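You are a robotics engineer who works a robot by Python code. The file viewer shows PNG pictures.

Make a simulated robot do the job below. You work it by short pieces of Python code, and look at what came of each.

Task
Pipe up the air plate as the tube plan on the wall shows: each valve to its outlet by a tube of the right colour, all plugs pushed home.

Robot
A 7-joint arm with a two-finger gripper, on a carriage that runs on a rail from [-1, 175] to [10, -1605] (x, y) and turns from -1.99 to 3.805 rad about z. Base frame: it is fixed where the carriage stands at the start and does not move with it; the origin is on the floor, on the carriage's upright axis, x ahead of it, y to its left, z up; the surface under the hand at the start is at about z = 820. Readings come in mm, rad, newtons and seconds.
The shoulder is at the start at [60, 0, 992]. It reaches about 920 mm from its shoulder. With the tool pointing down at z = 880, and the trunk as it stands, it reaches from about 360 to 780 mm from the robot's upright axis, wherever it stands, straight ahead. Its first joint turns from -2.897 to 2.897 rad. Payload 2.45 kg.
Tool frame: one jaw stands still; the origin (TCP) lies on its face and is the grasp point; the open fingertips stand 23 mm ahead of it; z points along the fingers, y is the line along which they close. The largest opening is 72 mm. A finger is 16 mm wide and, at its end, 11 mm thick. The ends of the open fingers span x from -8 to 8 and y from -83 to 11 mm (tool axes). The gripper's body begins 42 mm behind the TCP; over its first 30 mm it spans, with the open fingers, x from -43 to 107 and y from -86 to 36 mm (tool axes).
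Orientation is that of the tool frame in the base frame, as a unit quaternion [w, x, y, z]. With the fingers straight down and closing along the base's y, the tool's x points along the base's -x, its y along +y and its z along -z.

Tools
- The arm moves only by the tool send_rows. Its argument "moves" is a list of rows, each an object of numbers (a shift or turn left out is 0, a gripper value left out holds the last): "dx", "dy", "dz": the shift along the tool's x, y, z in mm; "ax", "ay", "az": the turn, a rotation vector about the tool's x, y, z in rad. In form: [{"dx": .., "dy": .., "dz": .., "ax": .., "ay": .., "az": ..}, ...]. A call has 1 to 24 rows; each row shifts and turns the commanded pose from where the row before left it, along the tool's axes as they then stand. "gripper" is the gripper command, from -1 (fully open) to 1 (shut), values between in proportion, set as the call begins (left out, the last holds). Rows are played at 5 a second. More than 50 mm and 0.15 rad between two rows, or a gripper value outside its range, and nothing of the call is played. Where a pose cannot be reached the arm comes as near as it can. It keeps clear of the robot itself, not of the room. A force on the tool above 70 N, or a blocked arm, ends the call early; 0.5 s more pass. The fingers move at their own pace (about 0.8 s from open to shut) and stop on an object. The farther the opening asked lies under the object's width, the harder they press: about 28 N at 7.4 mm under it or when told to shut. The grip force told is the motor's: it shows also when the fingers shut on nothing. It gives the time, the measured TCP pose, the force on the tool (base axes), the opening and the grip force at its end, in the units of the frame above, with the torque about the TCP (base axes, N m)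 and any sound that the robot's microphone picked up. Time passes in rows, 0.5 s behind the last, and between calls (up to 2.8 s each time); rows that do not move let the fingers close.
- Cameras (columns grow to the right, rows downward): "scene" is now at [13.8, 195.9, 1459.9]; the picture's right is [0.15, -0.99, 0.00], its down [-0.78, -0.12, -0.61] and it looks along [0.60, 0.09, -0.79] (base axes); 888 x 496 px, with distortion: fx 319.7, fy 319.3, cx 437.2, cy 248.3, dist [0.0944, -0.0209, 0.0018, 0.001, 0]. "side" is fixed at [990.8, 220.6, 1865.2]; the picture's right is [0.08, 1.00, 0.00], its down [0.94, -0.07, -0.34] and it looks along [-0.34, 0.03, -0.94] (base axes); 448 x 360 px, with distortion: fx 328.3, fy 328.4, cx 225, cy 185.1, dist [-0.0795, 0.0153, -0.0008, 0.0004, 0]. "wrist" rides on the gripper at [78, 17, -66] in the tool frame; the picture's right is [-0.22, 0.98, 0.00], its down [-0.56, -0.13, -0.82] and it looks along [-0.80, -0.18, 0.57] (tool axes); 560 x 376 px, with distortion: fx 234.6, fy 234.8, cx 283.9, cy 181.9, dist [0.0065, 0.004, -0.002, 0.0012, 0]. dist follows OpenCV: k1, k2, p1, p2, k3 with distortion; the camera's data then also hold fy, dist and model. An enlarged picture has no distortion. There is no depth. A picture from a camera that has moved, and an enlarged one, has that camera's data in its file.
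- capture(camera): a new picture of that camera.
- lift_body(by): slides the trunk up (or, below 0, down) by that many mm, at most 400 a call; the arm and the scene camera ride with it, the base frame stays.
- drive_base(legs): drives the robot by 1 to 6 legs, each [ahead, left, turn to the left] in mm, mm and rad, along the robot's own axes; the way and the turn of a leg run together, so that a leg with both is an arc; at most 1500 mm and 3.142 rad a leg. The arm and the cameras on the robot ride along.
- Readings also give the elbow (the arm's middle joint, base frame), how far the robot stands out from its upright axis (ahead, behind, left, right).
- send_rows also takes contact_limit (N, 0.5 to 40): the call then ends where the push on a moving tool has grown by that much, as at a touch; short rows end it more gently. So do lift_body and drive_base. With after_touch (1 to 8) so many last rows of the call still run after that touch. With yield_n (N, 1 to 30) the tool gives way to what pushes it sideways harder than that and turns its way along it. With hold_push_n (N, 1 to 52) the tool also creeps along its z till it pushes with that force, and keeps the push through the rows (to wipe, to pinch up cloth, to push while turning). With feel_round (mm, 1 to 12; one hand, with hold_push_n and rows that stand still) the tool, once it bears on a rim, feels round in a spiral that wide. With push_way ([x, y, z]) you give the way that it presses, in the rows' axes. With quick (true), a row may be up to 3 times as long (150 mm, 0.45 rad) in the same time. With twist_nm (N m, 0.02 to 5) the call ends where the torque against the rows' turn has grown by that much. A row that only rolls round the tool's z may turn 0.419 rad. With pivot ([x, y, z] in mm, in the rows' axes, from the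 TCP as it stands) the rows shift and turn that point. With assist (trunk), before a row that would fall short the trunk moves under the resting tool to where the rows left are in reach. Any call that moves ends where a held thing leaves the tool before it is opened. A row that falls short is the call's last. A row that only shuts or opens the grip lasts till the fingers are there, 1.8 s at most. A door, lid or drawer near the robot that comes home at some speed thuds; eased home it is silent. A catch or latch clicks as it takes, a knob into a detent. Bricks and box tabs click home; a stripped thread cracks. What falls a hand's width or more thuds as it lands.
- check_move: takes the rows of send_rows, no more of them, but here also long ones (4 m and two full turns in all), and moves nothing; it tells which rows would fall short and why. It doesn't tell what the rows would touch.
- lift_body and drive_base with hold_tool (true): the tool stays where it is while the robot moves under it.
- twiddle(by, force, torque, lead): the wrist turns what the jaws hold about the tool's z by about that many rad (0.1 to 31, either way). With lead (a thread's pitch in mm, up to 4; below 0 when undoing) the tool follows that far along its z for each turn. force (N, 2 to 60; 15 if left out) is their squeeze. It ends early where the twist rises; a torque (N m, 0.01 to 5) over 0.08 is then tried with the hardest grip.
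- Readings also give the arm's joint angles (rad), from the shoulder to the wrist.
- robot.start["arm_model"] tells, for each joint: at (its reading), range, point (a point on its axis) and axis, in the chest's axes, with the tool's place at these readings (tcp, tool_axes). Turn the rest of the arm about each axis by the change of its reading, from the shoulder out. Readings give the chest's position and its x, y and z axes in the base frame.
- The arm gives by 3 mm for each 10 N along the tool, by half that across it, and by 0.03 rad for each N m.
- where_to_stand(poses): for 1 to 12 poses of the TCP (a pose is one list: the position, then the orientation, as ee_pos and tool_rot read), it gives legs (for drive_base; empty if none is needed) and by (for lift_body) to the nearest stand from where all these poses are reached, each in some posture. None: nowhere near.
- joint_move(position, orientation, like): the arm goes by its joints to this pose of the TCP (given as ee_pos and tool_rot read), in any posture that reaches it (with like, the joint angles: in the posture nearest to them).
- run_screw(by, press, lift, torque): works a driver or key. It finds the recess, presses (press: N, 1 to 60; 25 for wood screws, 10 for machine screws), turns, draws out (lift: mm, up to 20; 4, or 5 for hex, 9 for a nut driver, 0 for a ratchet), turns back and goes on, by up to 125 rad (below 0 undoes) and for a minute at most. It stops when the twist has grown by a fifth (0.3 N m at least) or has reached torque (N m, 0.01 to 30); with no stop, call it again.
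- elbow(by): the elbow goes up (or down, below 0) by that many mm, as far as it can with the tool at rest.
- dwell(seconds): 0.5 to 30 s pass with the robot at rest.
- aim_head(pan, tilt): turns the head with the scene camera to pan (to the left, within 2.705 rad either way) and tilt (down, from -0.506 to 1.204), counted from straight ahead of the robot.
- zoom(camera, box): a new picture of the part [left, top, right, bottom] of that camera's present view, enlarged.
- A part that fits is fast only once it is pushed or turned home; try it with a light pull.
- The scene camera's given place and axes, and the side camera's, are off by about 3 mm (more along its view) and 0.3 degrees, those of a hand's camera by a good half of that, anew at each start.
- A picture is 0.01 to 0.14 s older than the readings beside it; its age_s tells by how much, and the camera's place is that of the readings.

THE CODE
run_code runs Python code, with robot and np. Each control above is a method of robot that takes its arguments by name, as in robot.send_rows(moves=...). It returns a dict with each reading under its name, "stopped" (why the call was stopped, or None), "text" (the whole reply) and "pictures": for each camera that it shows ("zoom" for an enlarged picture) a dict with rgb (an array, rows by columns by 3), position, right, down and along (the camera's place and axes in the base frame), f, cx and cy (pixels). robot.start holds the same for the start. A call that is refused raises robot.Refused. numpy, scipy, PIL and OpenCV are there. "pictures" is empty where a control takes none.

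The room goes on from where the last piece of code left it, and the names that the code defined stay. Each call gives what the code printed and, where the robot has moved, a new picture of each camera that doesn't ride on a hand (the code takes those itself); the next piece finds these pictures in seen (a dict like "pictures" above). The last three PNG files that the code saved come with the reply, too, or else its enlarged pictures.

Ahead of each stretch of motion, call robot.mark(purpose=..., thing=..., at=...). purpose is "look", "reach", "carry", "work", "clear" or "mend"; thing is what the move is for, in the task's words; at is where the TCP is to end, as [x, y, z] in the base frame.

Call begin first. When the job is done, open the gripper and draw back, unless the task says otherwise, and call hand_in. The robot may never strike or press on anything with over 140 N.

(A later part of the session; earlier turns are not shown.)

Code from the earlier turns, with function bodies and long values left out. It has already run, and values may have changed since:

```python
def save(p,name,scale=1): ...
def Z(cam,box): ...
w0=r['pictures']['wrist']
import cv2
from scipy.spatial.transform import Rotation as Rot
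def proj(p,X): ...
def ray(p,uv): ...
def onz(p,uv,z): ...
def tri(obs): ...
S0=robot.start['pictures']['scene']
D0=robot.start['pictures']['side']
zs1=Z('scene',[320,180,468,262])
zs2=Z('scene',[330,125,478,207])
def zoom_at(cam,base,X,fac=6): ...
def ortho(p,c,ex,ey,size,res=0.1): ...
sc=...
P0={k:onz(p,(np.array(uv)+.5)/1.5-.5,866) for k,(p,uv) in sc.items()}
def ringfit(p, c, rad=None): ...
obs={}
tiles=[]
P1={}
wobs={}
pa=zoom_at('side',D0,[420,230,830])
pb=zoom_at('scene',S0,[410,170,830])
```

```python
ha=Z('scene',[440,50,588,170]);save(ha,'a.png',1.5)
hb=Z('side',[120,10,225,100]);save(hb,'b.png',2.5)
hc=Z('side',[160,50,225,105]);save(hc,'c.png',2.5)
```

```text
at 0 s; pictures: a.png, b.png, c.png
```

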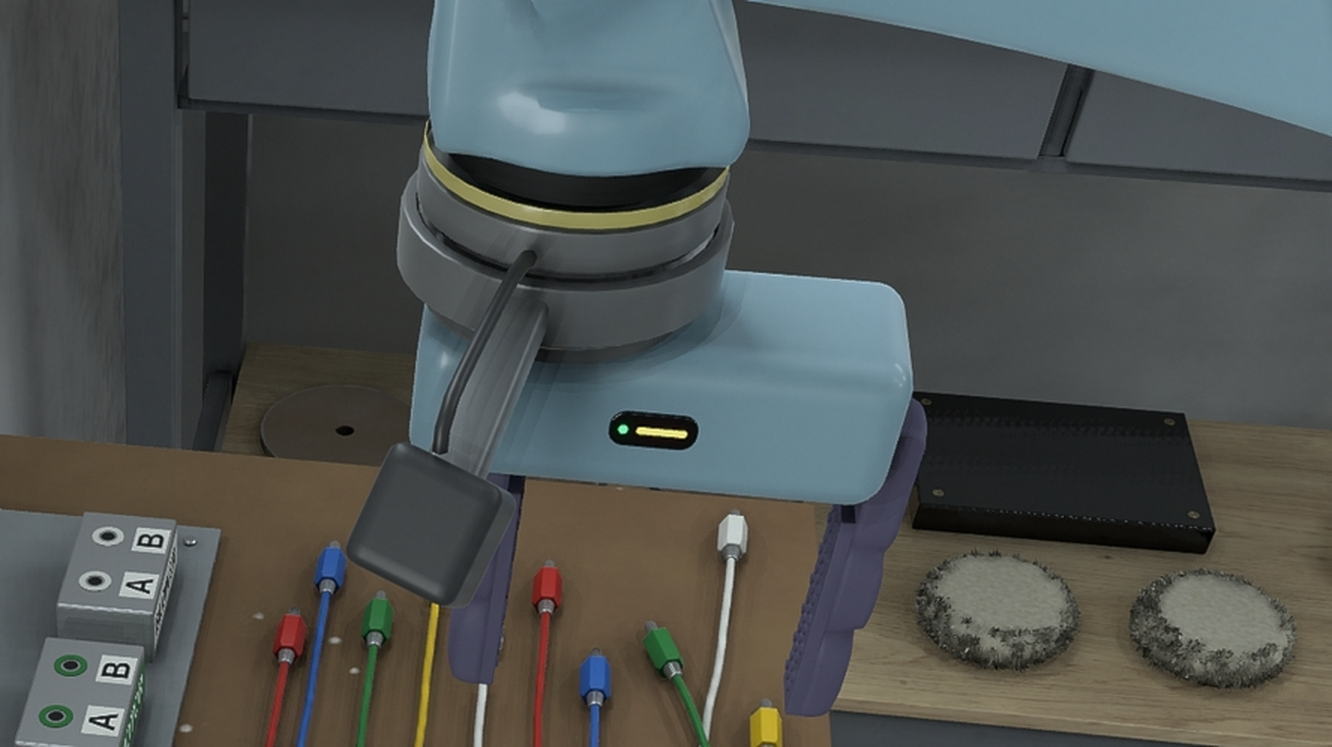

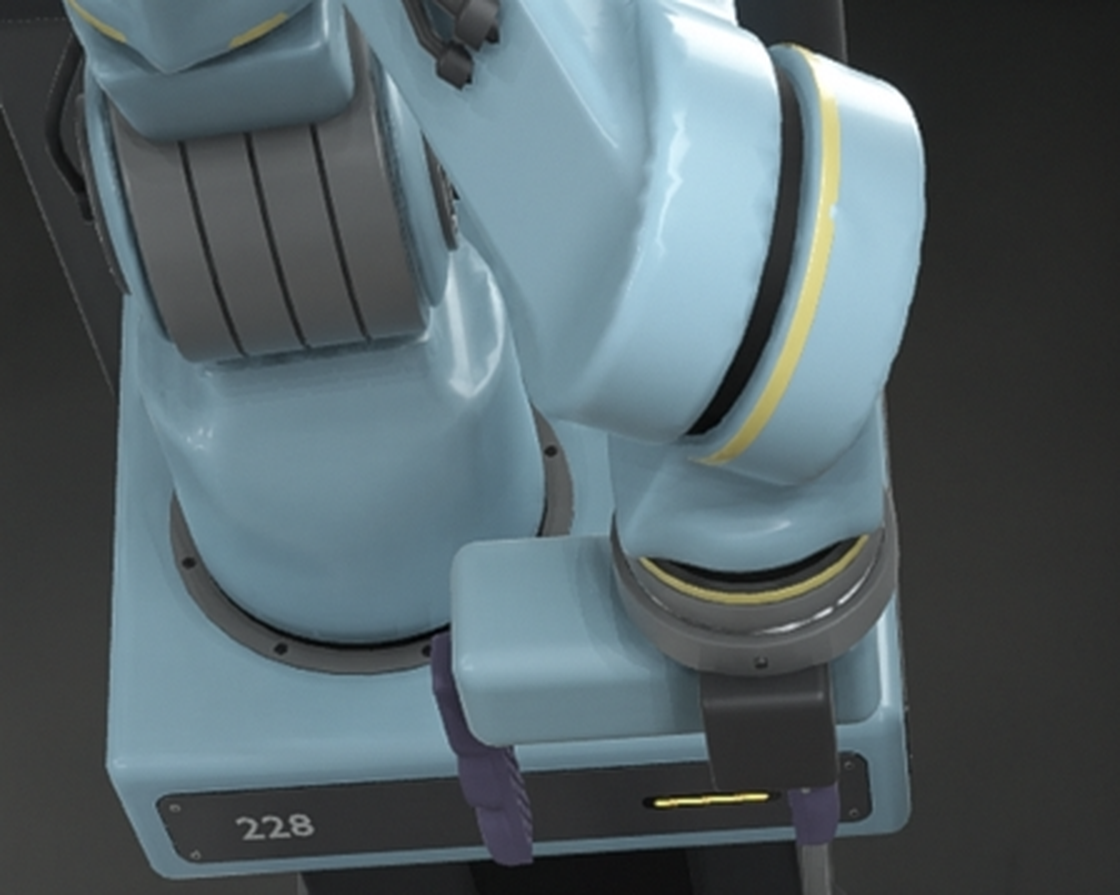

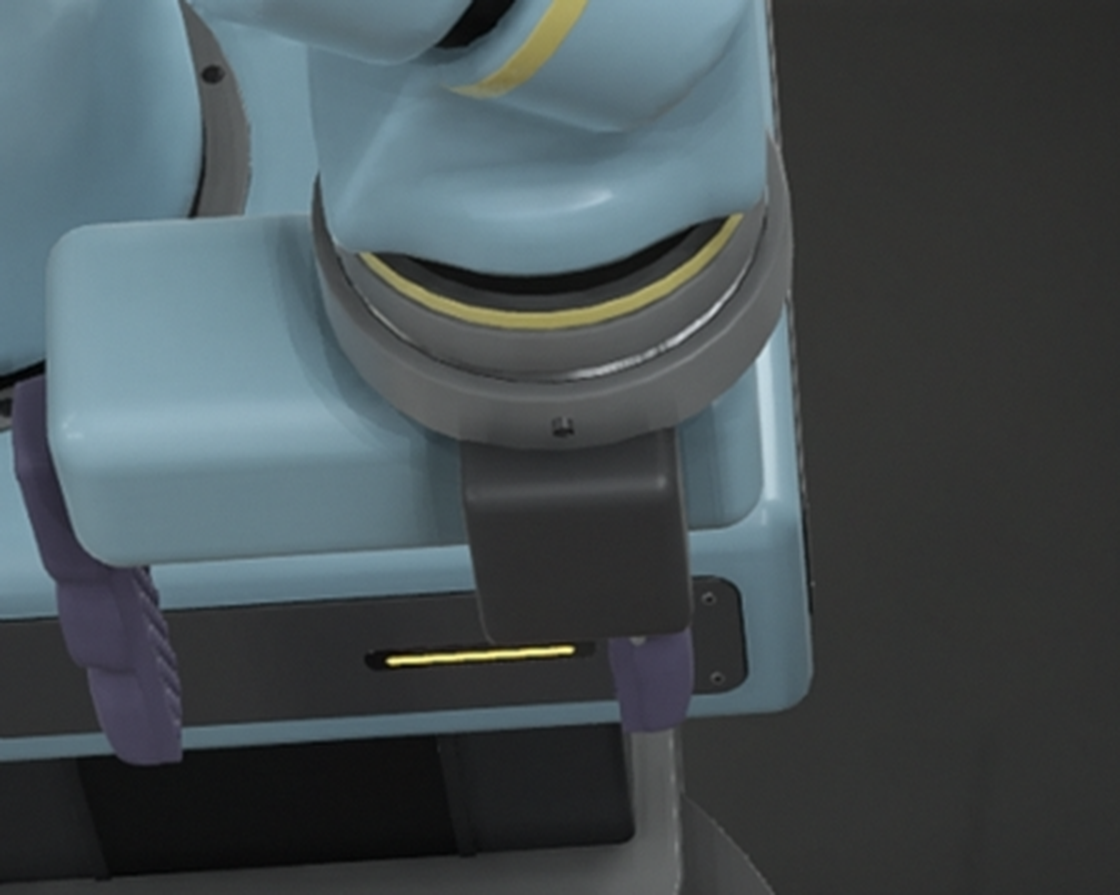

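```python
def q2R(q): return Rot.from_quat([q[1],q[2],q[3],q[0]]).as_matrix()
def R2q(R):
    x,y,z,w=Rot.from_matrix(R).as_quat(); return [float(w),float(x),float(y),float(z)]
T0=np.array(robot.start['ee_pos']);R0=q2R(robot.start['tool_rot'])
def boxpts(lo,hi):
    return np.array([[x,y,z] for x in (lo[0],hi[0]) for y in (lo[1],hi[1]) for z in (lo[2],hi[2])],float)
ED=[(0,1),(2,3),(4,5),(6,7),(0,2),(1,3),(4,6),(5,7),(0,4),(1,5),(2,6),(3,7)]
def drawbox(im,p,pts,s,col):
    uv=((proj(p,pts)+.5)*s-.5)
    for a,b in ED: cv2.line(im,tuple(int(v) for v in uv[a]),tuple(int(v) for v in uv[b]),col,1,cv2.LINE_AA)
Cw=R0.T@(w0['position']-T0); CR=np.stack([R0.T@w0['right'],R0.T@w0['down'],R0.T@w0['along']],1)
print(Cw,CR)
def handmodel():
    cam=Cw+boxpts([-13,-13,-26],[13,13,0])@CR.T
    return {'body':boxpts([-20,-80,-84],[20,33,-42]),'motor':boxpts([-43,-15,-84],[-20,15,-44]),'cam':cam,'f1':boxpts([-8,0,-42],[8,11,23]),'f2':boxpts([-8,-83,-42],[8,-72,23])}
for p,s,n in [(ha,1.5,'a.png'),(hc,2.5,'b.png'),(w0,2,'c.png')]:
    im=cv2.resize(p['rgb'],None,fx=s,fy=s,interpolation=cv2.INTER_CUBIC)
    for k,b in handmodel().items():
        if p is w0 and k=='cam': continue
        drawbox(im,p,T0+b@R0.T,s,(255,0,0) if k!='motor' else (0,255,0))
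    save(im,n)
print(handmodel()['cam'].round(0))
```

```text
[ 77.86764413  15.9        -66.25586764] [[-2.18800562e-01 -5.60937480e-01 -7.98351602e-01]
 [ 9.75800000e-01 -1.25900000e-01 -1.79000000e-01]
 [-6.23994376e-05 -8.18179763e-01  5.74997852e-01]]
[[109.  10. -71.]
 [ 88.   5. -56.]
 [ 94.   6. -92.]
 [ 73.   2. -77.]
 [103.  35. -71.]
 [ 82.  30. -56.]
 [ 88.  32. -92.]
 [ 68.  27. -77.]]
at 0 s; pictures: a.png, b.png, c.png
```

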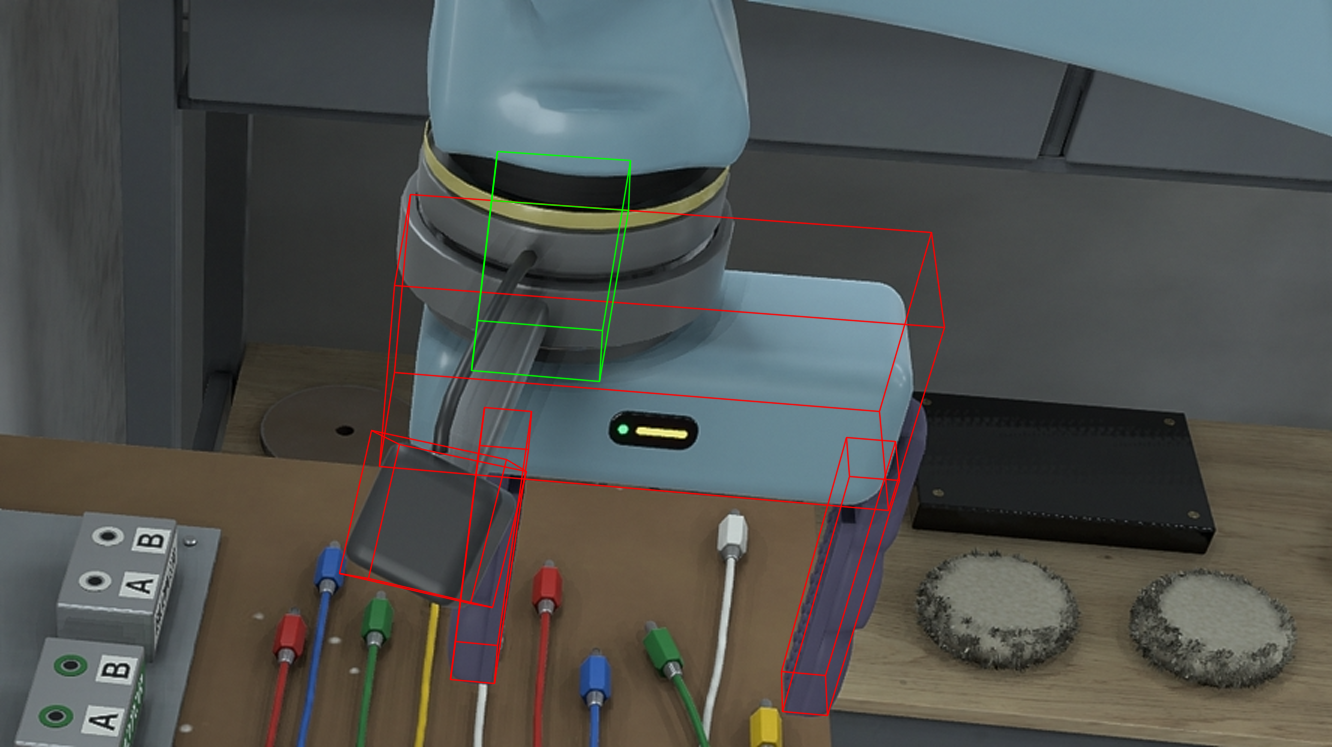

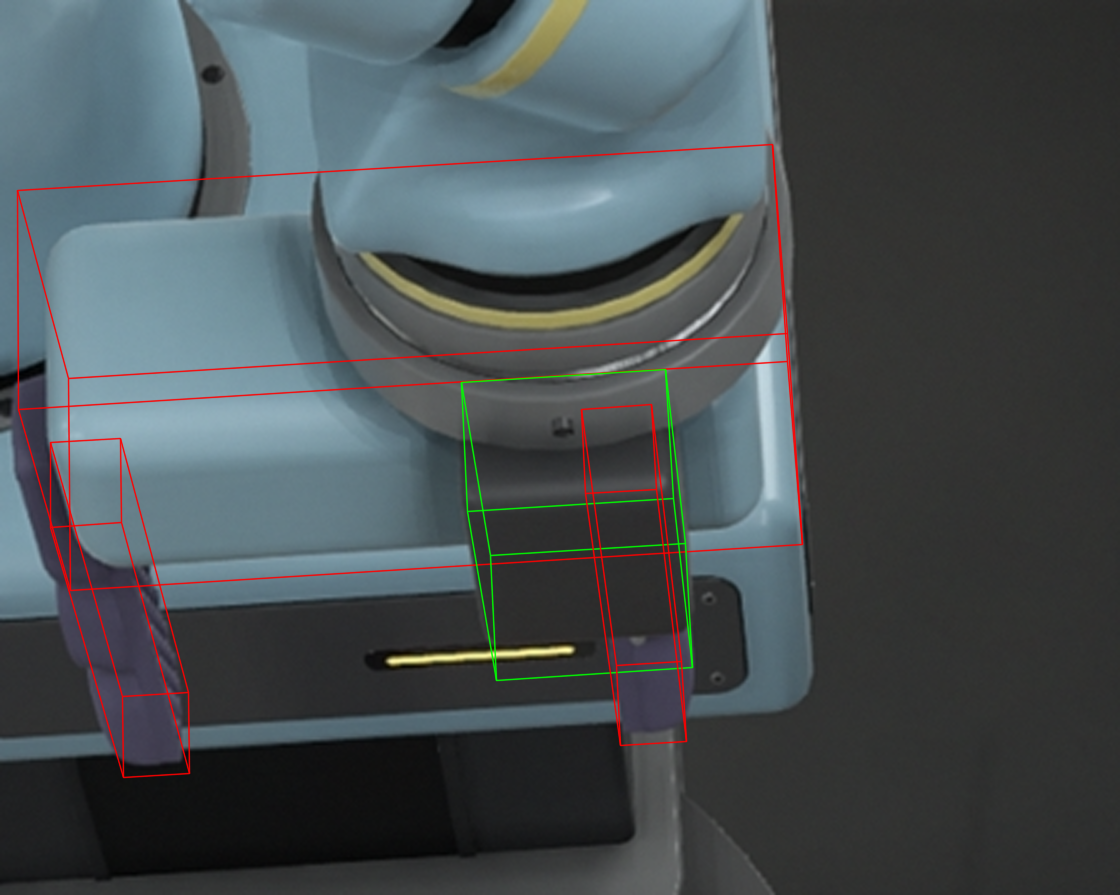

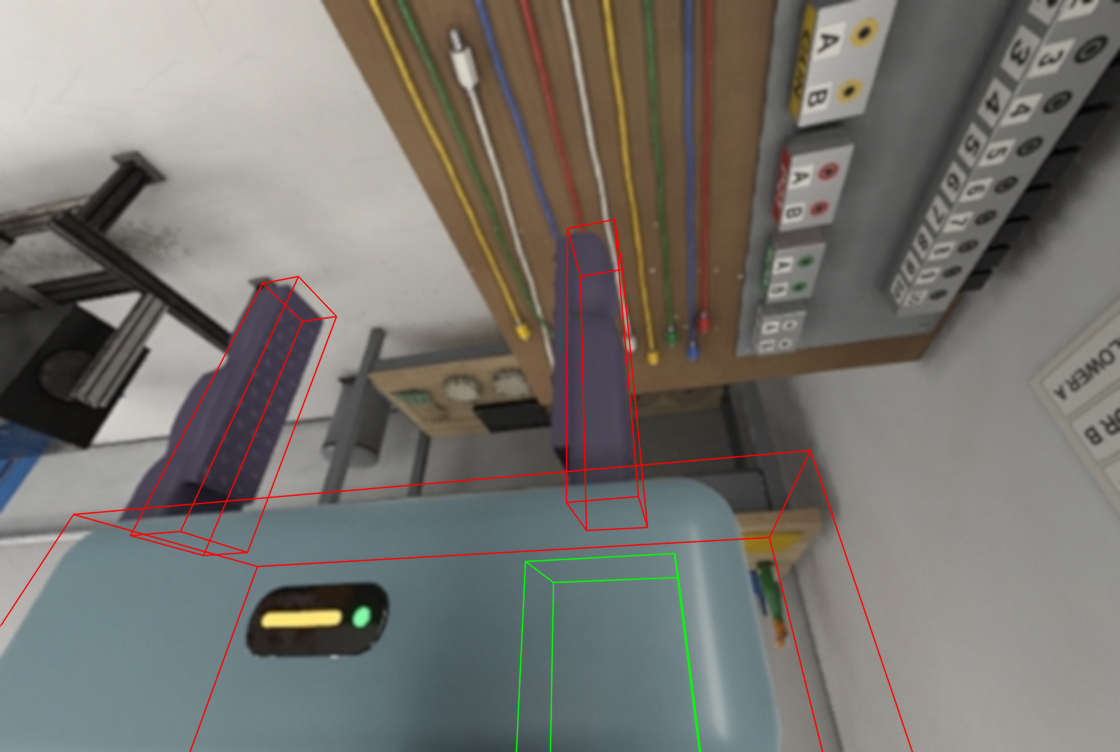

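```python
AM=robot.start['arm_model']
aq=np.array(AM['at']);aP=np.array(AM['point']);aA=np.array(AM['axis']);aA/=np.linalg.norm(aA,axis=1)[:,None]
aT=np.array(AM['tcp']);aR=Rot.from_matrix(np.array(AM['tool_axes']).T).as_matrix();aRange=np.array(AM['range'])
def Rz(a): return Rot.from_rotvec([0,0,a]).as_matrix()
def fk(q,chest=np.zeros(3),CRm=np.eye(3)):
    R=CRm.copy();t=np.array(chest,float);pts=[];axs=[]
    for i in range(7):
        p=R@aP[i]+t;a=R@aA[i];pts.append(p);axs.append(a)
        Ri=Rot.from_rotvec(a*(q[i]-aq[i])).as_matrix()
        R=Ri@R;t=Ri@(t-p)+p
    return R@aT+t,R@aR,np.array(pts),np.array(axs)
def ik(T,R,q0,chest,CRm,iters=100,qpref=None):
    q=np.array(q0,float)
    for it in range(iters):
        t,r,pts,axs=fk(q,chest,CRm)
        e=np.r_[(T-t)/300,Rot.from_matrix(R@r.T).as_rotvec()]
        if np.linalg.norm(e)<1e-4: break
        J=np.vstack([np.cross(axs,t-pts).T/300,axs.T])
        dq=J.T@np.linalg.solve(J@J.T+1e-3*np.eye(6),e)
        dq*=min(1,0.3/np.abs(dq).max())
        q=np.clip(q+dq,aRange[:,0],aRange[:,1])
    return q,np.linalg.norm(e)
D=np.pi/180
def R_grasp(adeg,th=40):
    a=np.array([np.cos(adeg*D),np.sin(adeg*D),0]);Zv=np.array([0,0,1.])
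    z=np.cos(th*D)*a-np.sin(th*D)*Zv;x=np.sin(th*D)*a+np.cos(th*D)*Zv
    return np.stack([x,np.cross(z,x),z],1)
def R_ins(yaw,th=40):
    h=np.array([np.cos(yaw*D),np.sin(yaw*D),0]);Zv=np.array([0,0,1.])
    z=-np.cos(th*D)*Zv+np.sin(th*D)*h;x=-np.sin(th*D)*Zv-np.cos(th*D)*h
    return np.stack([x,np.cross(z,x),z],1)
G=np.array([-2,-7,19.])
def pose(R,X): return [float(v) for v in (np.array(X)-R@G)]+R2q(R)
tests={'wB50':pose(R_ins(-6,50),P1['wB']+[0,0,14]),'wB45':pose(R_ins(10,45),P1['wB']+[0,0,14]),'wA':pose(R_ins(10),P1['wA']+[0,0,14]),'v10':pose(R_ins(22),P1['v10']+[0,0,14]),'v1':pose(R_ins(25),P1['v1']+[0,0,14]),
'gA90':pose(R_ins(80),P1['gA']+[0,0,14]),'bA90':pose(R_ins(90),P1['bA']+[0,0,14]),'n5':pose(R_grasp(180),[410,172,827]),'n10':pose(R_grasp(180),[350,38,827]),'f5':pose(R_grasp(0),[875,174,827]),'f4':pose(R_grasp(0),[915,202,827]),'f8':pose(R_grasp(-5),[975,52,827])}
for k,v in tests.items():
    r=robot.where_to_stand(poses=[v]); print(k,r['text'])
r=robot.where_to_stand(poses=[v for k,v in tests.items() if k!='f8']); print(r)
print('switch',tri([(S0,(140,190)),(D0,(329,10))]))
```

```text
wB50 legs: None
by: None
wB45 legs: None
by: None
wA legs: None
by: None
v10 legs: None
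by: None
v1 legs: []
by: 0.0
gA90 legs: [[-0.9, 155.9, 0.0]]
by: 0.0
bA90 legs: []
by: 0.0
n5 legs: []
by: 0.0
n10 legs: []
by: 0.0
f5 legs: [[-0.5, 80.9, 0.0]]
by: 0.0
f4 legs: None
by: None
f8 legs: None
by: None
{'stopped': None, 'text': 'legs: None\nby: None', 'legs': None, 'by': None, 'pictures': {}}
switch (array([ 246.53351018,  570.70010292, 1195.01964154]), [1.79, 1.79])
at 0 s; pictures: scene, side
```

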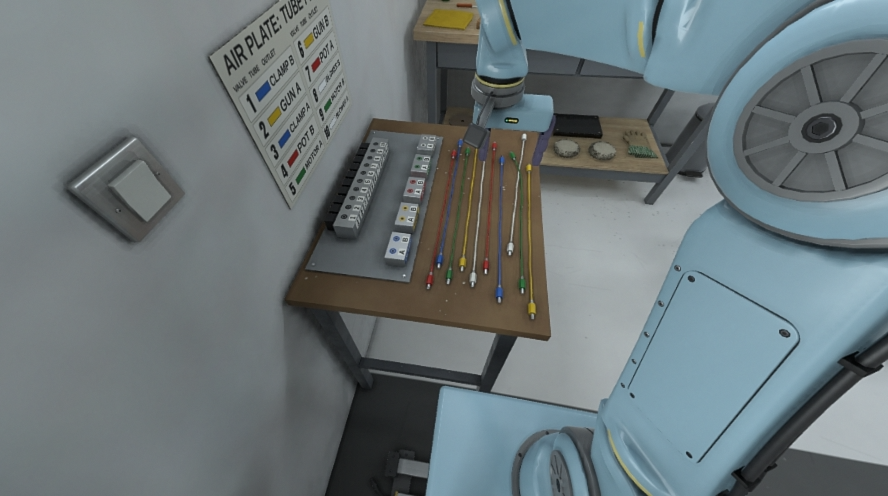

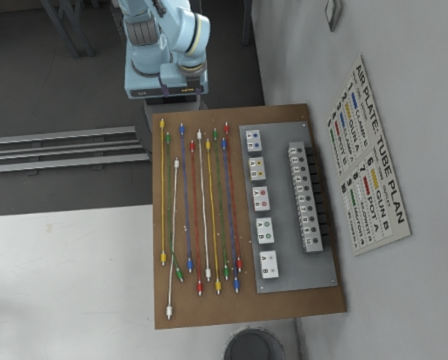

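```python
def rel_row(Ta,Ra,Tb,Rb):
    d=Ra.T@(np.array(Tb)-Ta);w=Rot.from_matrix(Ra.T@Rb).as_rotvec()
    return dict(dx=float(d[0]),dy=float(d[1]),dz=float(d[2]),ax=float(w[0]),ay=float(w[1]),az=float(w[2]))
def virt(v,base=(-1,175),hd=15):
    Rb=Rz(-hd*D);return Rb@(np.array(v[:3])-[base[0],base[1],0]),Rb@q2R(v[3:])
for k,v in tests.items():
    T,R=virt(v)
    W=T-R[:,2]*181.6
    r=robot.check_move(moves=[rel_row(T0,R0,T,R)])
    print(k,'wrist dist',round(np.linalg.norm(W-[59,0,992.5])),'|',r['text'])
print(r)
```

```text
wB50 wrist dist 726 | every row is in reach
wB45 wrist dist 726 | every row is in reach
wA wrist dist 703 | every row is in reach
v10 wrist dist 708 | every row is in reach
v1 wrist dist 441 | every row is in reach
gA90 wrist dist 680 | every row is in reach
bA90 wrist dist 389 | every row is in reach
n5 wrist dist 508 | every row is in reach
n10 wrist dist 471 | every row is in reach
f5 wrist dist 668 | every row is in reach
f4 wrist dist 708 | every row is in reach
f8 wrist dist 779 | would fall short: row 1 (row 1: the arm is stretched; short by 58.0 mm and 0.227 rad; no clear posture reaches the last pose from here; with assist the robot looks for a place from which the rows are in reach)
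{'stopped': None, 'text': 'would fall short: row 1 (row 1: the arm is stretched; short by 58.0 mm and 0.227 rad; no clear posture reaches the last pose from here; with assist the robot looks for a place from which the rows are in reach)', 'would fall short': 'row 1 (row 1: the arm is stretched; short by 58.0 mm and 0.227 rad; no clear posture reaches the last pose from here; with assist the robot looks for a place from which the rows are in reach)', 'pictures': {}}
at 0 s; pictures: scene, side
```

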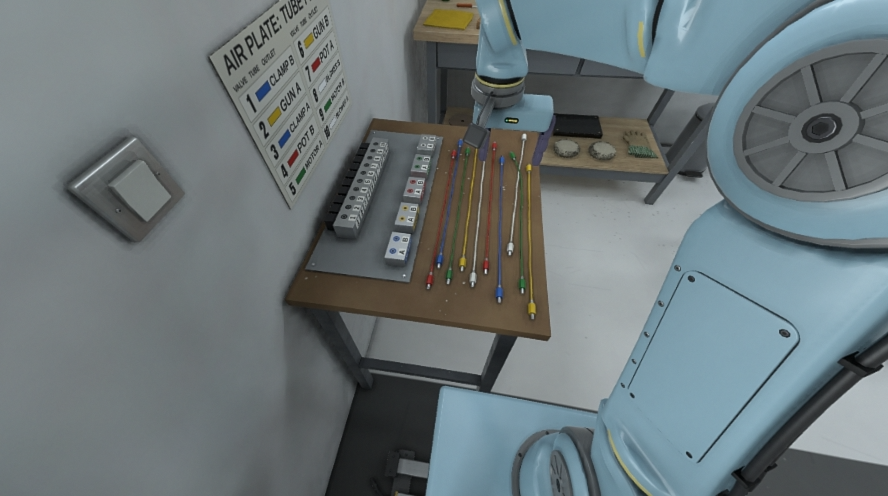

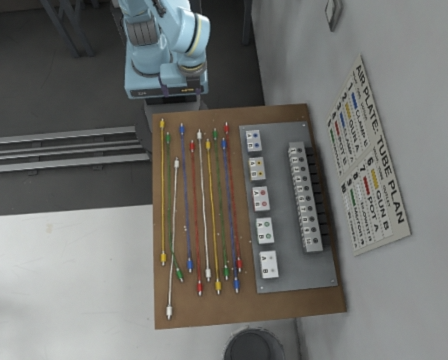

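```python
for th,yaw in [(45,10),(50,-6),(52,-8),(54,-8)]:
    out=[]
    for ex in [0,4,8,12,16,20]:
        T,R=virt(pose(R_ins(yaw,th),P1['wB']+[ex,0,14]))
        r=robot.check_move(moves=[rel_row(T0,R0,T,R)])
        out.append((round(np.linalg.norm(T-R[:,2]*181.6-[59,0,992.5])),r['text'][:5]))
    print(th,yaw,out)
near0=[(390,270),(450,256),(410,227),(450,200),(410,172),(450,144),(380,110),(510,88),(410,60),(350,38)]
far0=[(872,272),(933,258),(893,230),(933,202),(893,174),(933,146),(863,120),(995,52),(890,87),(837,37)]
t1=[];t2=[]
for X in near0:
    X=np.r_[X,827]; t1.append(ortho(zoom_at('side',D0,X),X,[0,1,0],[1,0,0],(40,80),0.3)); t2.append(ortho(zoom_at('scene',S0,X),X,[0,1,0],[1,0,0],(40,80),0.3))
t3=[]
for X in far0:
    X=np.r_[X,827]; t3.append(ortho(zoom_at('side',D0,X),X,[0,1,0],[1,0,0],(40,80),0.3))
save(np.vstack([np.hstack(t1),np.hstack(t2),np.hstack(t3)]),'a.png')
```

```text
45 10 [(726, 'every'), (730, 'every'), (734, 'every'), (738, 'would'), (742, 'would'), (746, 'would')]
50 -6 [(726, 'every'), (730, 'every'), (734, 'every'), (737, 'every'), (741, 'would'), (745, 'would')]
52 -8 [(724, 'every'), (728, 'every'), (732, 'every'), (736, 'every'), (740, 'would'), (743, 'would')]
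54 -8 [(721, 'every'), (724, 'every'), (728, 'every'), (732, 'every'), (736, 'every'), (740, 'would')]
at 0 s; pictures: scene, side, a.png
```

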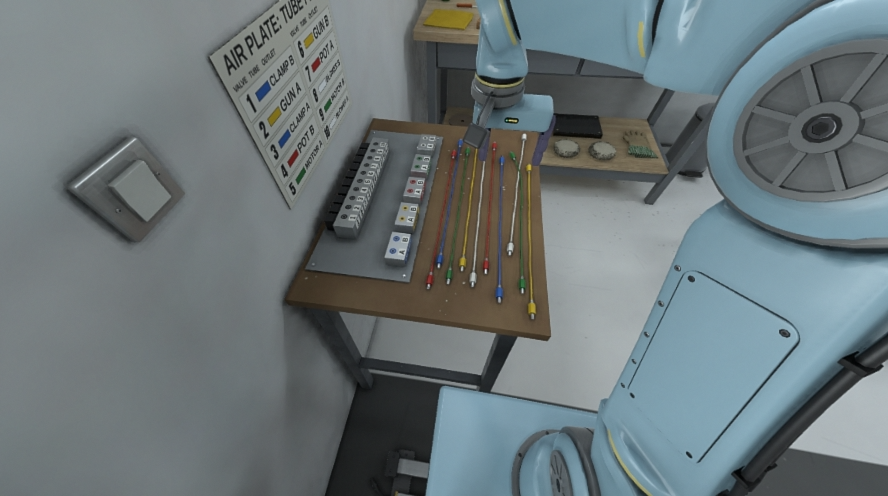

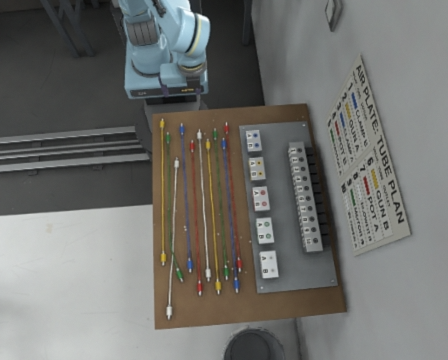

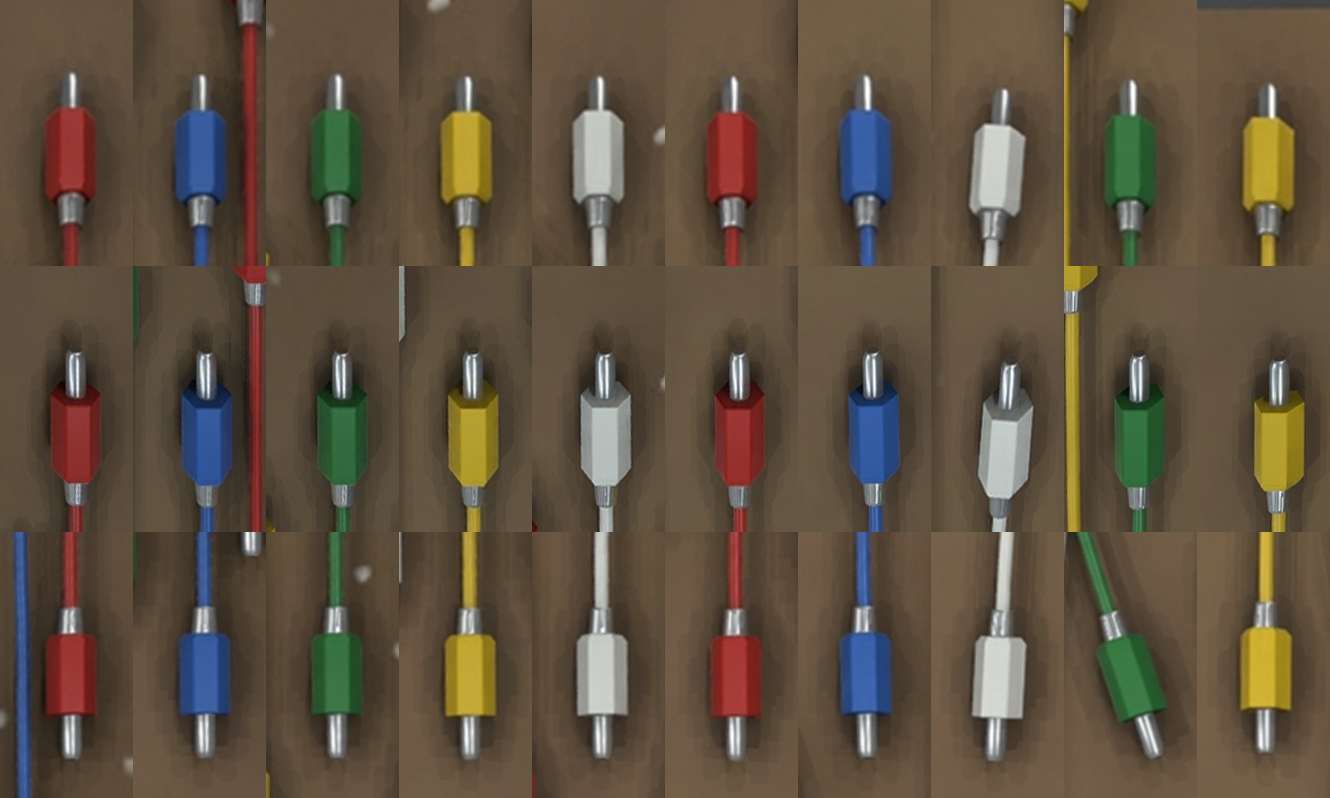

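```python
from scipy.optimize import least_squares
from scipy.ndimage import map_coordinates, gaussian_filter
DIM=dict(rc=7.5,L=24.,rs=2.9,Ls=14.,rf=3.7,Lf=8.)
def frame_from(a,up,roll=0):
    a=np.asarray(a,float);a=a/np.linalg.norm(a);u=np.asarray(up,float)-a*(a@up);u/=np.linalg.norm(u)
    return np.stack([u,np.cross(a,u),a],1)@Rz(roll)   # x = normal of a flat, z = towards stem tip
def plug_edges(F,Rp,cam,dim=DIM):
    # list of (A,B,kind) in plug frame; F = centre of the body's front face
    c=Rp.T@(cam-F);rc,L,rs,Ls=dim['rc'],dim['L'],dim['rs'],dim['Ls']
    ang=np.arange(6)*60*D;V=np.stack([rc*np.cos(ang+30*D),rc*np.sin(ang+30*D)],1)
    vis=[(np.cos(t)*c[0]+np.sin(t)*c[1]-rc*.866)/np.linalg.norm(c)>0.0 for t in ang]
    E=[]
    for i in range(6):
        j=(i+1)%6
        if vis[i] or vis[j]: E.append(('long',i,'sil' if vis[i]!=vis[j] else 'in'))
        if vis[i] or c[2]>0: E.append(('front',i,'sil' if vis[i]!=(c[2]>0) else 'in'))
        if vis[i] or c[2]<-L: E.append(('back',i,'sil' if vis[i]!=(c[2]<-L) else 'in'))
    E+= [('stem',1,'sil'),('stem',-1,'sil')]
    return E
def edge_pts(e,F,Rp,cam,dim,n=8):
    rc,L,rs,Ls=dim['rc'],dim['L'],dim['rs'],dim['Ls'];k,i,_=e
    v=lambda i:np.array([rc*np.cos((i*60+30)*D),rc*np.sin((i*60+30)*D)])
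    if k=='long':A=np.r_[v(i),0];B=np.r_[v(i),-L];t=np.linspace(.08,.92,12)
    elif k=='front':A=np.r_[v(i-1),0];B=np.r_[v(i),0];t=np.linspace(.15,.85,5)
    elif k=='back':A=np.r_[v(i-1),-L];B=np.r_[v(i),-L];t=np.linspace(.15,.85,5)
    else:
        c=Rp.T@(cam-F);n2=np.array([-c[1],c[0]]);n2/=np.linalg.norm(n2)
        A=np.r_[i*rs*n2,3];B=np.r_[i*rs*n2,Ls-4];t=np.linspace(0,1,6)
    P=A+t[:,None]*(B-A)
    return F+P@Rp.T,Rp@(B-A)/np.linalg.norm(B-A),P
def hit_box(o,X,lo,hi):
    d=X-o;d=np.where(np.abs(d)<1e-9,1e-9,d);t1=(np.array(lo)-o)/d;t2=(np.array(hi)-o)/d
    tn=np.minimum(t1,t2).max(-1);tf=np.maximum(t1,t2).min(-1)
    return (tn<tf)&(tn<1)&(tf>0)
def self_occ(P,c,dim):
    # hidden by stem, ferrule or tube, or (for the stem) by the body
    occ=np.zeros(len(P),bool)
    for i,p in enumerate(P):
        d=(c-p)/np.linalg.norm(c-p);S=p+np.arange(1,45,1.)[:,None]*d;r=np.hypot(S[:,0],S[:,1]);z=S[:,2]
        if np.hypot(p[0],p[1])>5: occ[i]=(((z>0)&(z<dim['Ls'])&(r<dim['rs']+.6))|((z<-dim['L'])&(r<dim['rf']+.6))).any()
        else: occ[i]=((z<0.5)&(z>-dim['L'])&(r<dim['rc']+.3)).any()
    return occ
def fit_plug(pics,model,x0,sig,occ=None,search=(3,1.5,.8,.5,.4),dimf=None,inner=0.4):
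    x=np.array(x0,float);x0=np.array(x0,float);sig=np.array(sig,float)
    ims=[[gaussian_filter(p['rgb'][...,c].astype(float),1.0) for c in range(3)] for p in pics]
    for sr in search:
        M=[]
        dim=dimf(x) if dimf else DIM
        for pi,(p,im) in enumerate(zip(pics,ims)):
            F,Rp=model(x,pi) if dimf else model(x);cam=p['position'];ppm=p['f']/((F-cam)@p['along'])
            H,W=im[0].shape
            for e in plug_edges(F,Rp,cam,dim):
                X,t,P=edge_pts(e,F,Rp,cam,dim);uv=proj(p,X);tv=proj(p,X+t)-uv;tv/=np.linalg.norm(tv,axis=1)[:,None]
                nv=np.stack([-tv[:,1],tv[:,0]],1)
                ok=~self_occ(P,Rp.T@(cam-F),dim)&(uv[:,0]>5)&(uv[:,0]<W-5)&(uv[:,1]>5)&(uv[:,1]<H-5)
                if occ: ok&=~occ(cam,X)
                if e[2]=='in' and sr>1: continue
                s=np.arange(-max(sr*ppm,2.5),max(sr*ppm,2.5)+.01,.25);g=0
                for w in (-.4*ppm,0,.4*ppm):
                    Q=uv[:,None]+s[None,:,None]*nv[:,None]+w*tv[:,None]
                    g=g+np.stack([map_coordinates(ch,[Q[...,1]+.0,Q[...,0]+.0],order=1,mode='nearest') for ch in im],-1)/3
                gm=np.linalg.norm(g[:,4:]-g[:,:-4],axis=-1);ss=s[2:-2]
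                j=(gm*np.exp(-.5*(ss/(1.2*s[-1]))**2)).argmax(1);gj=gm[np.arange(len(j)),j]
                ok&=(j>0)&(j<len(ss)-1)&(gj>1.0)
                w=np.minimum(gj/6,1)*(1 if e[2]=='sil' else inner)*(0.6 if e[0]=='stem' else 1)*ok
                M.append((pi,e,uv+ss[j][:,None]*nv,nv,w,ppm))
        def res(x):
            out=[];dim=dimf(x) if dimf else DIM
            for pi,e,m,nv,w,ppm in M:
                F,Rp=model(x,pi) if dimf else model(x)
                X,_,_=edge_pts(e,F,Rp,pics[pi]['position'],dim)
                out.append(w*((proj(pics[pi],X)-m)*nv).sum(1)/ppm/0.15)
            return np.concatenate(out)
        o=least_squares(lambda x:np.r_[np.sign(rr:=res(x))*np.sqrt(2*(c2:=max(1,sr*2.5))**2*np.log1p(.5*(rr/c2)**2)),(x-x0)/sig],x,x_scale=np.minimum(sig,1),max_nfev=15)
        x=o.x
    r=res(x);nz=r[r!=0]
    return x,(round(float(np.median(np.abs(nz))*.15),3),len(nz))
def draw_plug(p,F,Rp,s=1,dim=DIM,crop=None):
    im=cv2.resize(p['rgb'],None,fx=s,fy=s,interpolation=cv2.INTER_CUBIC)
    for e in plug_edges(F,Rp,p['position'],dim):
        X,_,_=edge_pts(e,F,Rp,p['position'],dim)
        for u in (proj(p,X)+.5)*s-.5: cv2.circle(im,(int(round(u[0])),int(round(u[1]))),1,(255,0,255),-1)
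    for zz in (dim['Ls'],-dim['L']-dim['Lf']):
        u=(proj(p,F+Rp[:,2]*zz)+.5)*s-.5;cv2.drawMarker(im,(int(round(u[0])),int(round(u[1]))),(0,255,255),cv2.MARKER_CROSS,8)
    if crop:
        u=((proj(p,F-Rp[:,2]*9)+.5)*s).astype(int);im=np.pad(im,((crop,crop),(crop,crop),(0,0)))[u[1]:u[1]+2*crop,u[0]:u[0]+2*crop]
    return im
def flat_model(x): return np.array(x[:3]),frame_from([np.cos(x[3]),np.sin(x[3]),0],[0,0,1])
X=np.array([404,173,827]);pz=[zoom_at('side',D0,X),zoom_at('scene',S0,X)]
def m2(x,pi): return np.array([x[0],x[1]+(x[7] if pi else 0),x[2]]),frame_from([np.cos(x[3]),np.sin(x[3]),0],[0,0,1])
df=lambda x:dict(DIM,rc=x[4],L=x[5],rs=x[6])
tl=[]
for X in [(404,172.5),(444,201),(444,144),(404,228)]:
    X=np.r_[X,826];pz=[zoom_at('side',D0,X),zoom_at('scene',S0,X)]
    x,q=fit_plug(pz,m2,[*X,np.pi,7.5,24,2.9,1],[5,5,5,.2,1,2,1,2],dimf=df);print(x.round(2),q)
    tl.append(np.vstack([draw_plug(pz[i],*m2(x,i),s=[4,2.5][i],dim=df(x),crop=170) for i in range(2)]))
save(np.hstack(tl),'a.png')
```

```text
[407.73 171.92 828.46   3.15   7.46  22.35   1.9    2.18] (0.066, 180)
[447.71 200.17 828.27   3.15   7.43  22.18   1.71   1.96] (0.061, 183)
[447.81 144.33 828.22   3.15   7.36  22.41   1.57   2.09] (0.089, 179)
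[405.36 227.89 824.46   3.15   7.35  23.89   1.77   1.86] (0.082, 163)
at 0 s; pictures: a.png
```

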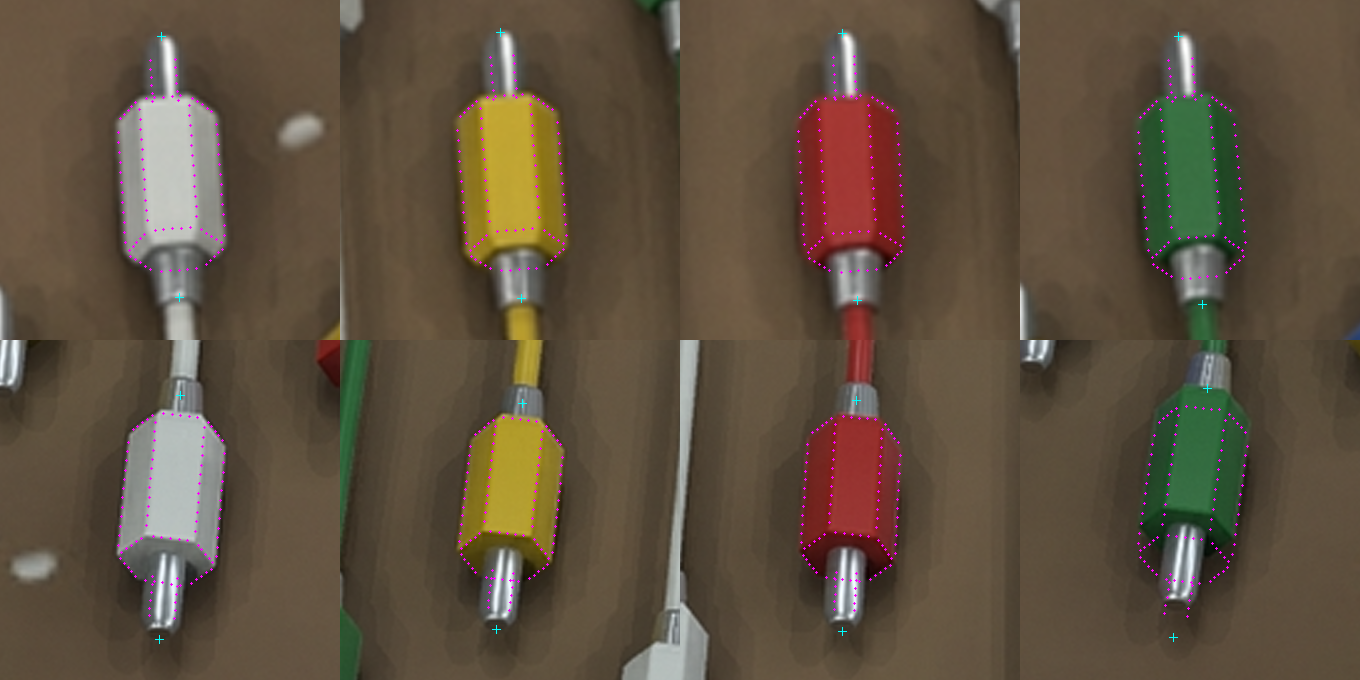

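```python
LAST=dict(robot.start)
def show(r,full=False):
    global LAST
    LAST=r
    keys=['clock','ee_pos','wrist_force','ft_torque','gripper_width','finger_force','joint angles','elbow','chest position']
    if full: print(r['text'])
    else:
        print(' | '.join(f"{k.split('_')[-1]} {np.array(r[k]).tolist()}" for k in keys if k in r))
        ex=[l for l in r['text'].split('\n') if l.split(':')[0] not in keys+['tool_rot','trunk travel left (down, up)','robot x, y, heading','stands out','chest axes','head pan, tilt']]
        if ex or r['stopped']: print('   ',r['stopped'],ex)
def cur(): return np.array(LAST['ee_pos'],float),q2R(LAST['tool_rot'])
robot.mark(purpose='reach',thing='white tube, near plug',at=[457,183,1156])
r=robot.drive_base(legs=[[-1,175,0],[0,0,0.21]],hold_tool=True); show(r,True)
```

```text
clock: 6.1
ee_pos: [458.2, 182.0, 1156.5]
tool_rot: [0.001, 0.0, 1.0, 0.0]
wrist_force: [-0.1, 0.1, -1.3]
ft_torque: [0.02, 0.04, 0.01]
gripper_width: 72.0
finger_force: 0.1
joint angles: [0.305, 0.099, 0.101, 1.758, -0.456, 1.525, -0.442]
elbow: [135.7, 182.4, 1394.2]
trunk travel left (down, up): [-475.0, 115.0]
robot x, y, heading: [-4.0, 173.6, 0.207]
stands out: [514.0, 515.0, 233.0, 1972.0]
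chest position: [-0.5, 172.6, 992.1]
chest axes: [[0.9788, 0.2046, -0.0001], [-0.2046, 0.9788, 0.0001], [0.0001, -0.0001, 1.0]]
head pan, tilt: [0.152, 0.916]
at 6 s; pictures: scene, side
```

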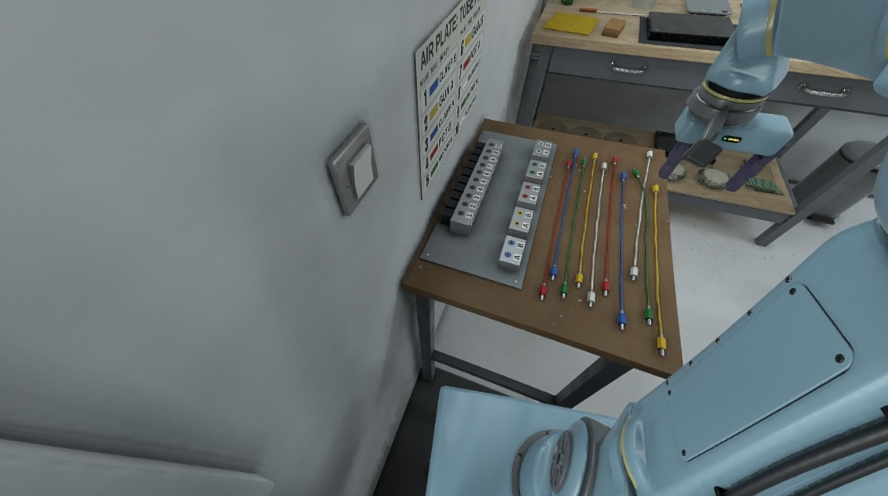

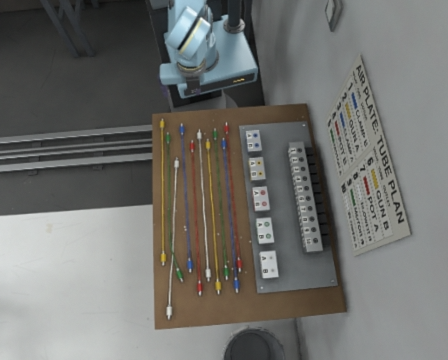

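```python
S1=seen['scene']
w1=robot.capture(camera='wrist')['pictures']['wrist']
T,R=cur();print(R.T@(w1['position']-T),w1['position'],S1['position'])
obs2={}
for k in P1:
    ps=zoom_at('scene',S1,P1[k]);c,u=ringfit(ps,P1[k]);obs2[k]=(ps,u)
    print(k,(c-P1[k]).round(2)[:2],end=' ')
print()
wobs1={}
for k in ['yA','yB','rA','rB','gA','gB','wA','wB','v3','v4','v5','v6','v7','v8','v9','v10']:
    pw=zoom_at('wrist',w1,P1[k]); c,u=ringfit(pw,P1[k]+[0,-5,0]); wobs1[k]=(pw,u)
    print(k,(c-P1[k]).round(2)[:2],end=' ')
save(w1,'a.png')
```

```text
[ 76.57024673  16.1        -64.95327025] [ 381.5  198.1 1221.3] [ -27.2  367.3 1459.9]
v1 [-1.58  0.67] v2 [-1.68  0.64] v3 [-1.78  0.53] v4 [-1.89  0.61] v5 [-2.05  0.51] v6 [-2.1   0.44] v7 [-2.27  0.38] v8 [-2.34  0.41] v9 [-2.52  0.43] v10 [-2.66  0.36] bA [-1.39  1.39] bB [-1.55  1.29] yA [-1.7   1.26] yB [-1.83  1.24] rA [-2.07  1.06] rB [-2.16  1.11] gA [-2.44  0.93] gB [-2.52  1.01] wA [-2.86  0.98] wB [-3.04  0.83] 
yA [ 3.31 -4.89] yB [ 3.04 -4.97] rA [ 2.61 -5.17] rB [ 2.63 -5.25] gA [ 2.08 -5.47] gB [ 1.91 -5.51] wA [ 1.48 -5.69] wB [ 1.19 -5.88] v3 [ 2.91 -5.87] v4 [ 2.71 -5.96] v5 [ 2.41 -6.11] v6 [ 2.18 -6.23] v7 [ 2.01 -6.28] v8 [ 1.69 -6.42] v9 [ 1.31 -6.59] v10 [ 1.17 -6.67]
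at 6 s; pictures: a.png
```

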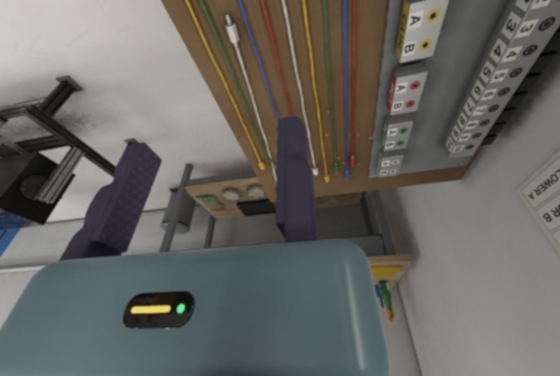

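```python
fa=Z('wrist',[250,105,343,167]);fb=Z('wrist',[95,130,188,192]);fc=Z('wrist',[40,100,340,280])
save(fa,'a.png',2);save(fb,'b.png',2);save(fc,'c.png',2)
hd=zoom_at('scene',S1,T+R@[0,-35,0]);save(hd,'d.png',1.5)
```

```text
at 6 s; pictures: b.png, c.png, d.png
```

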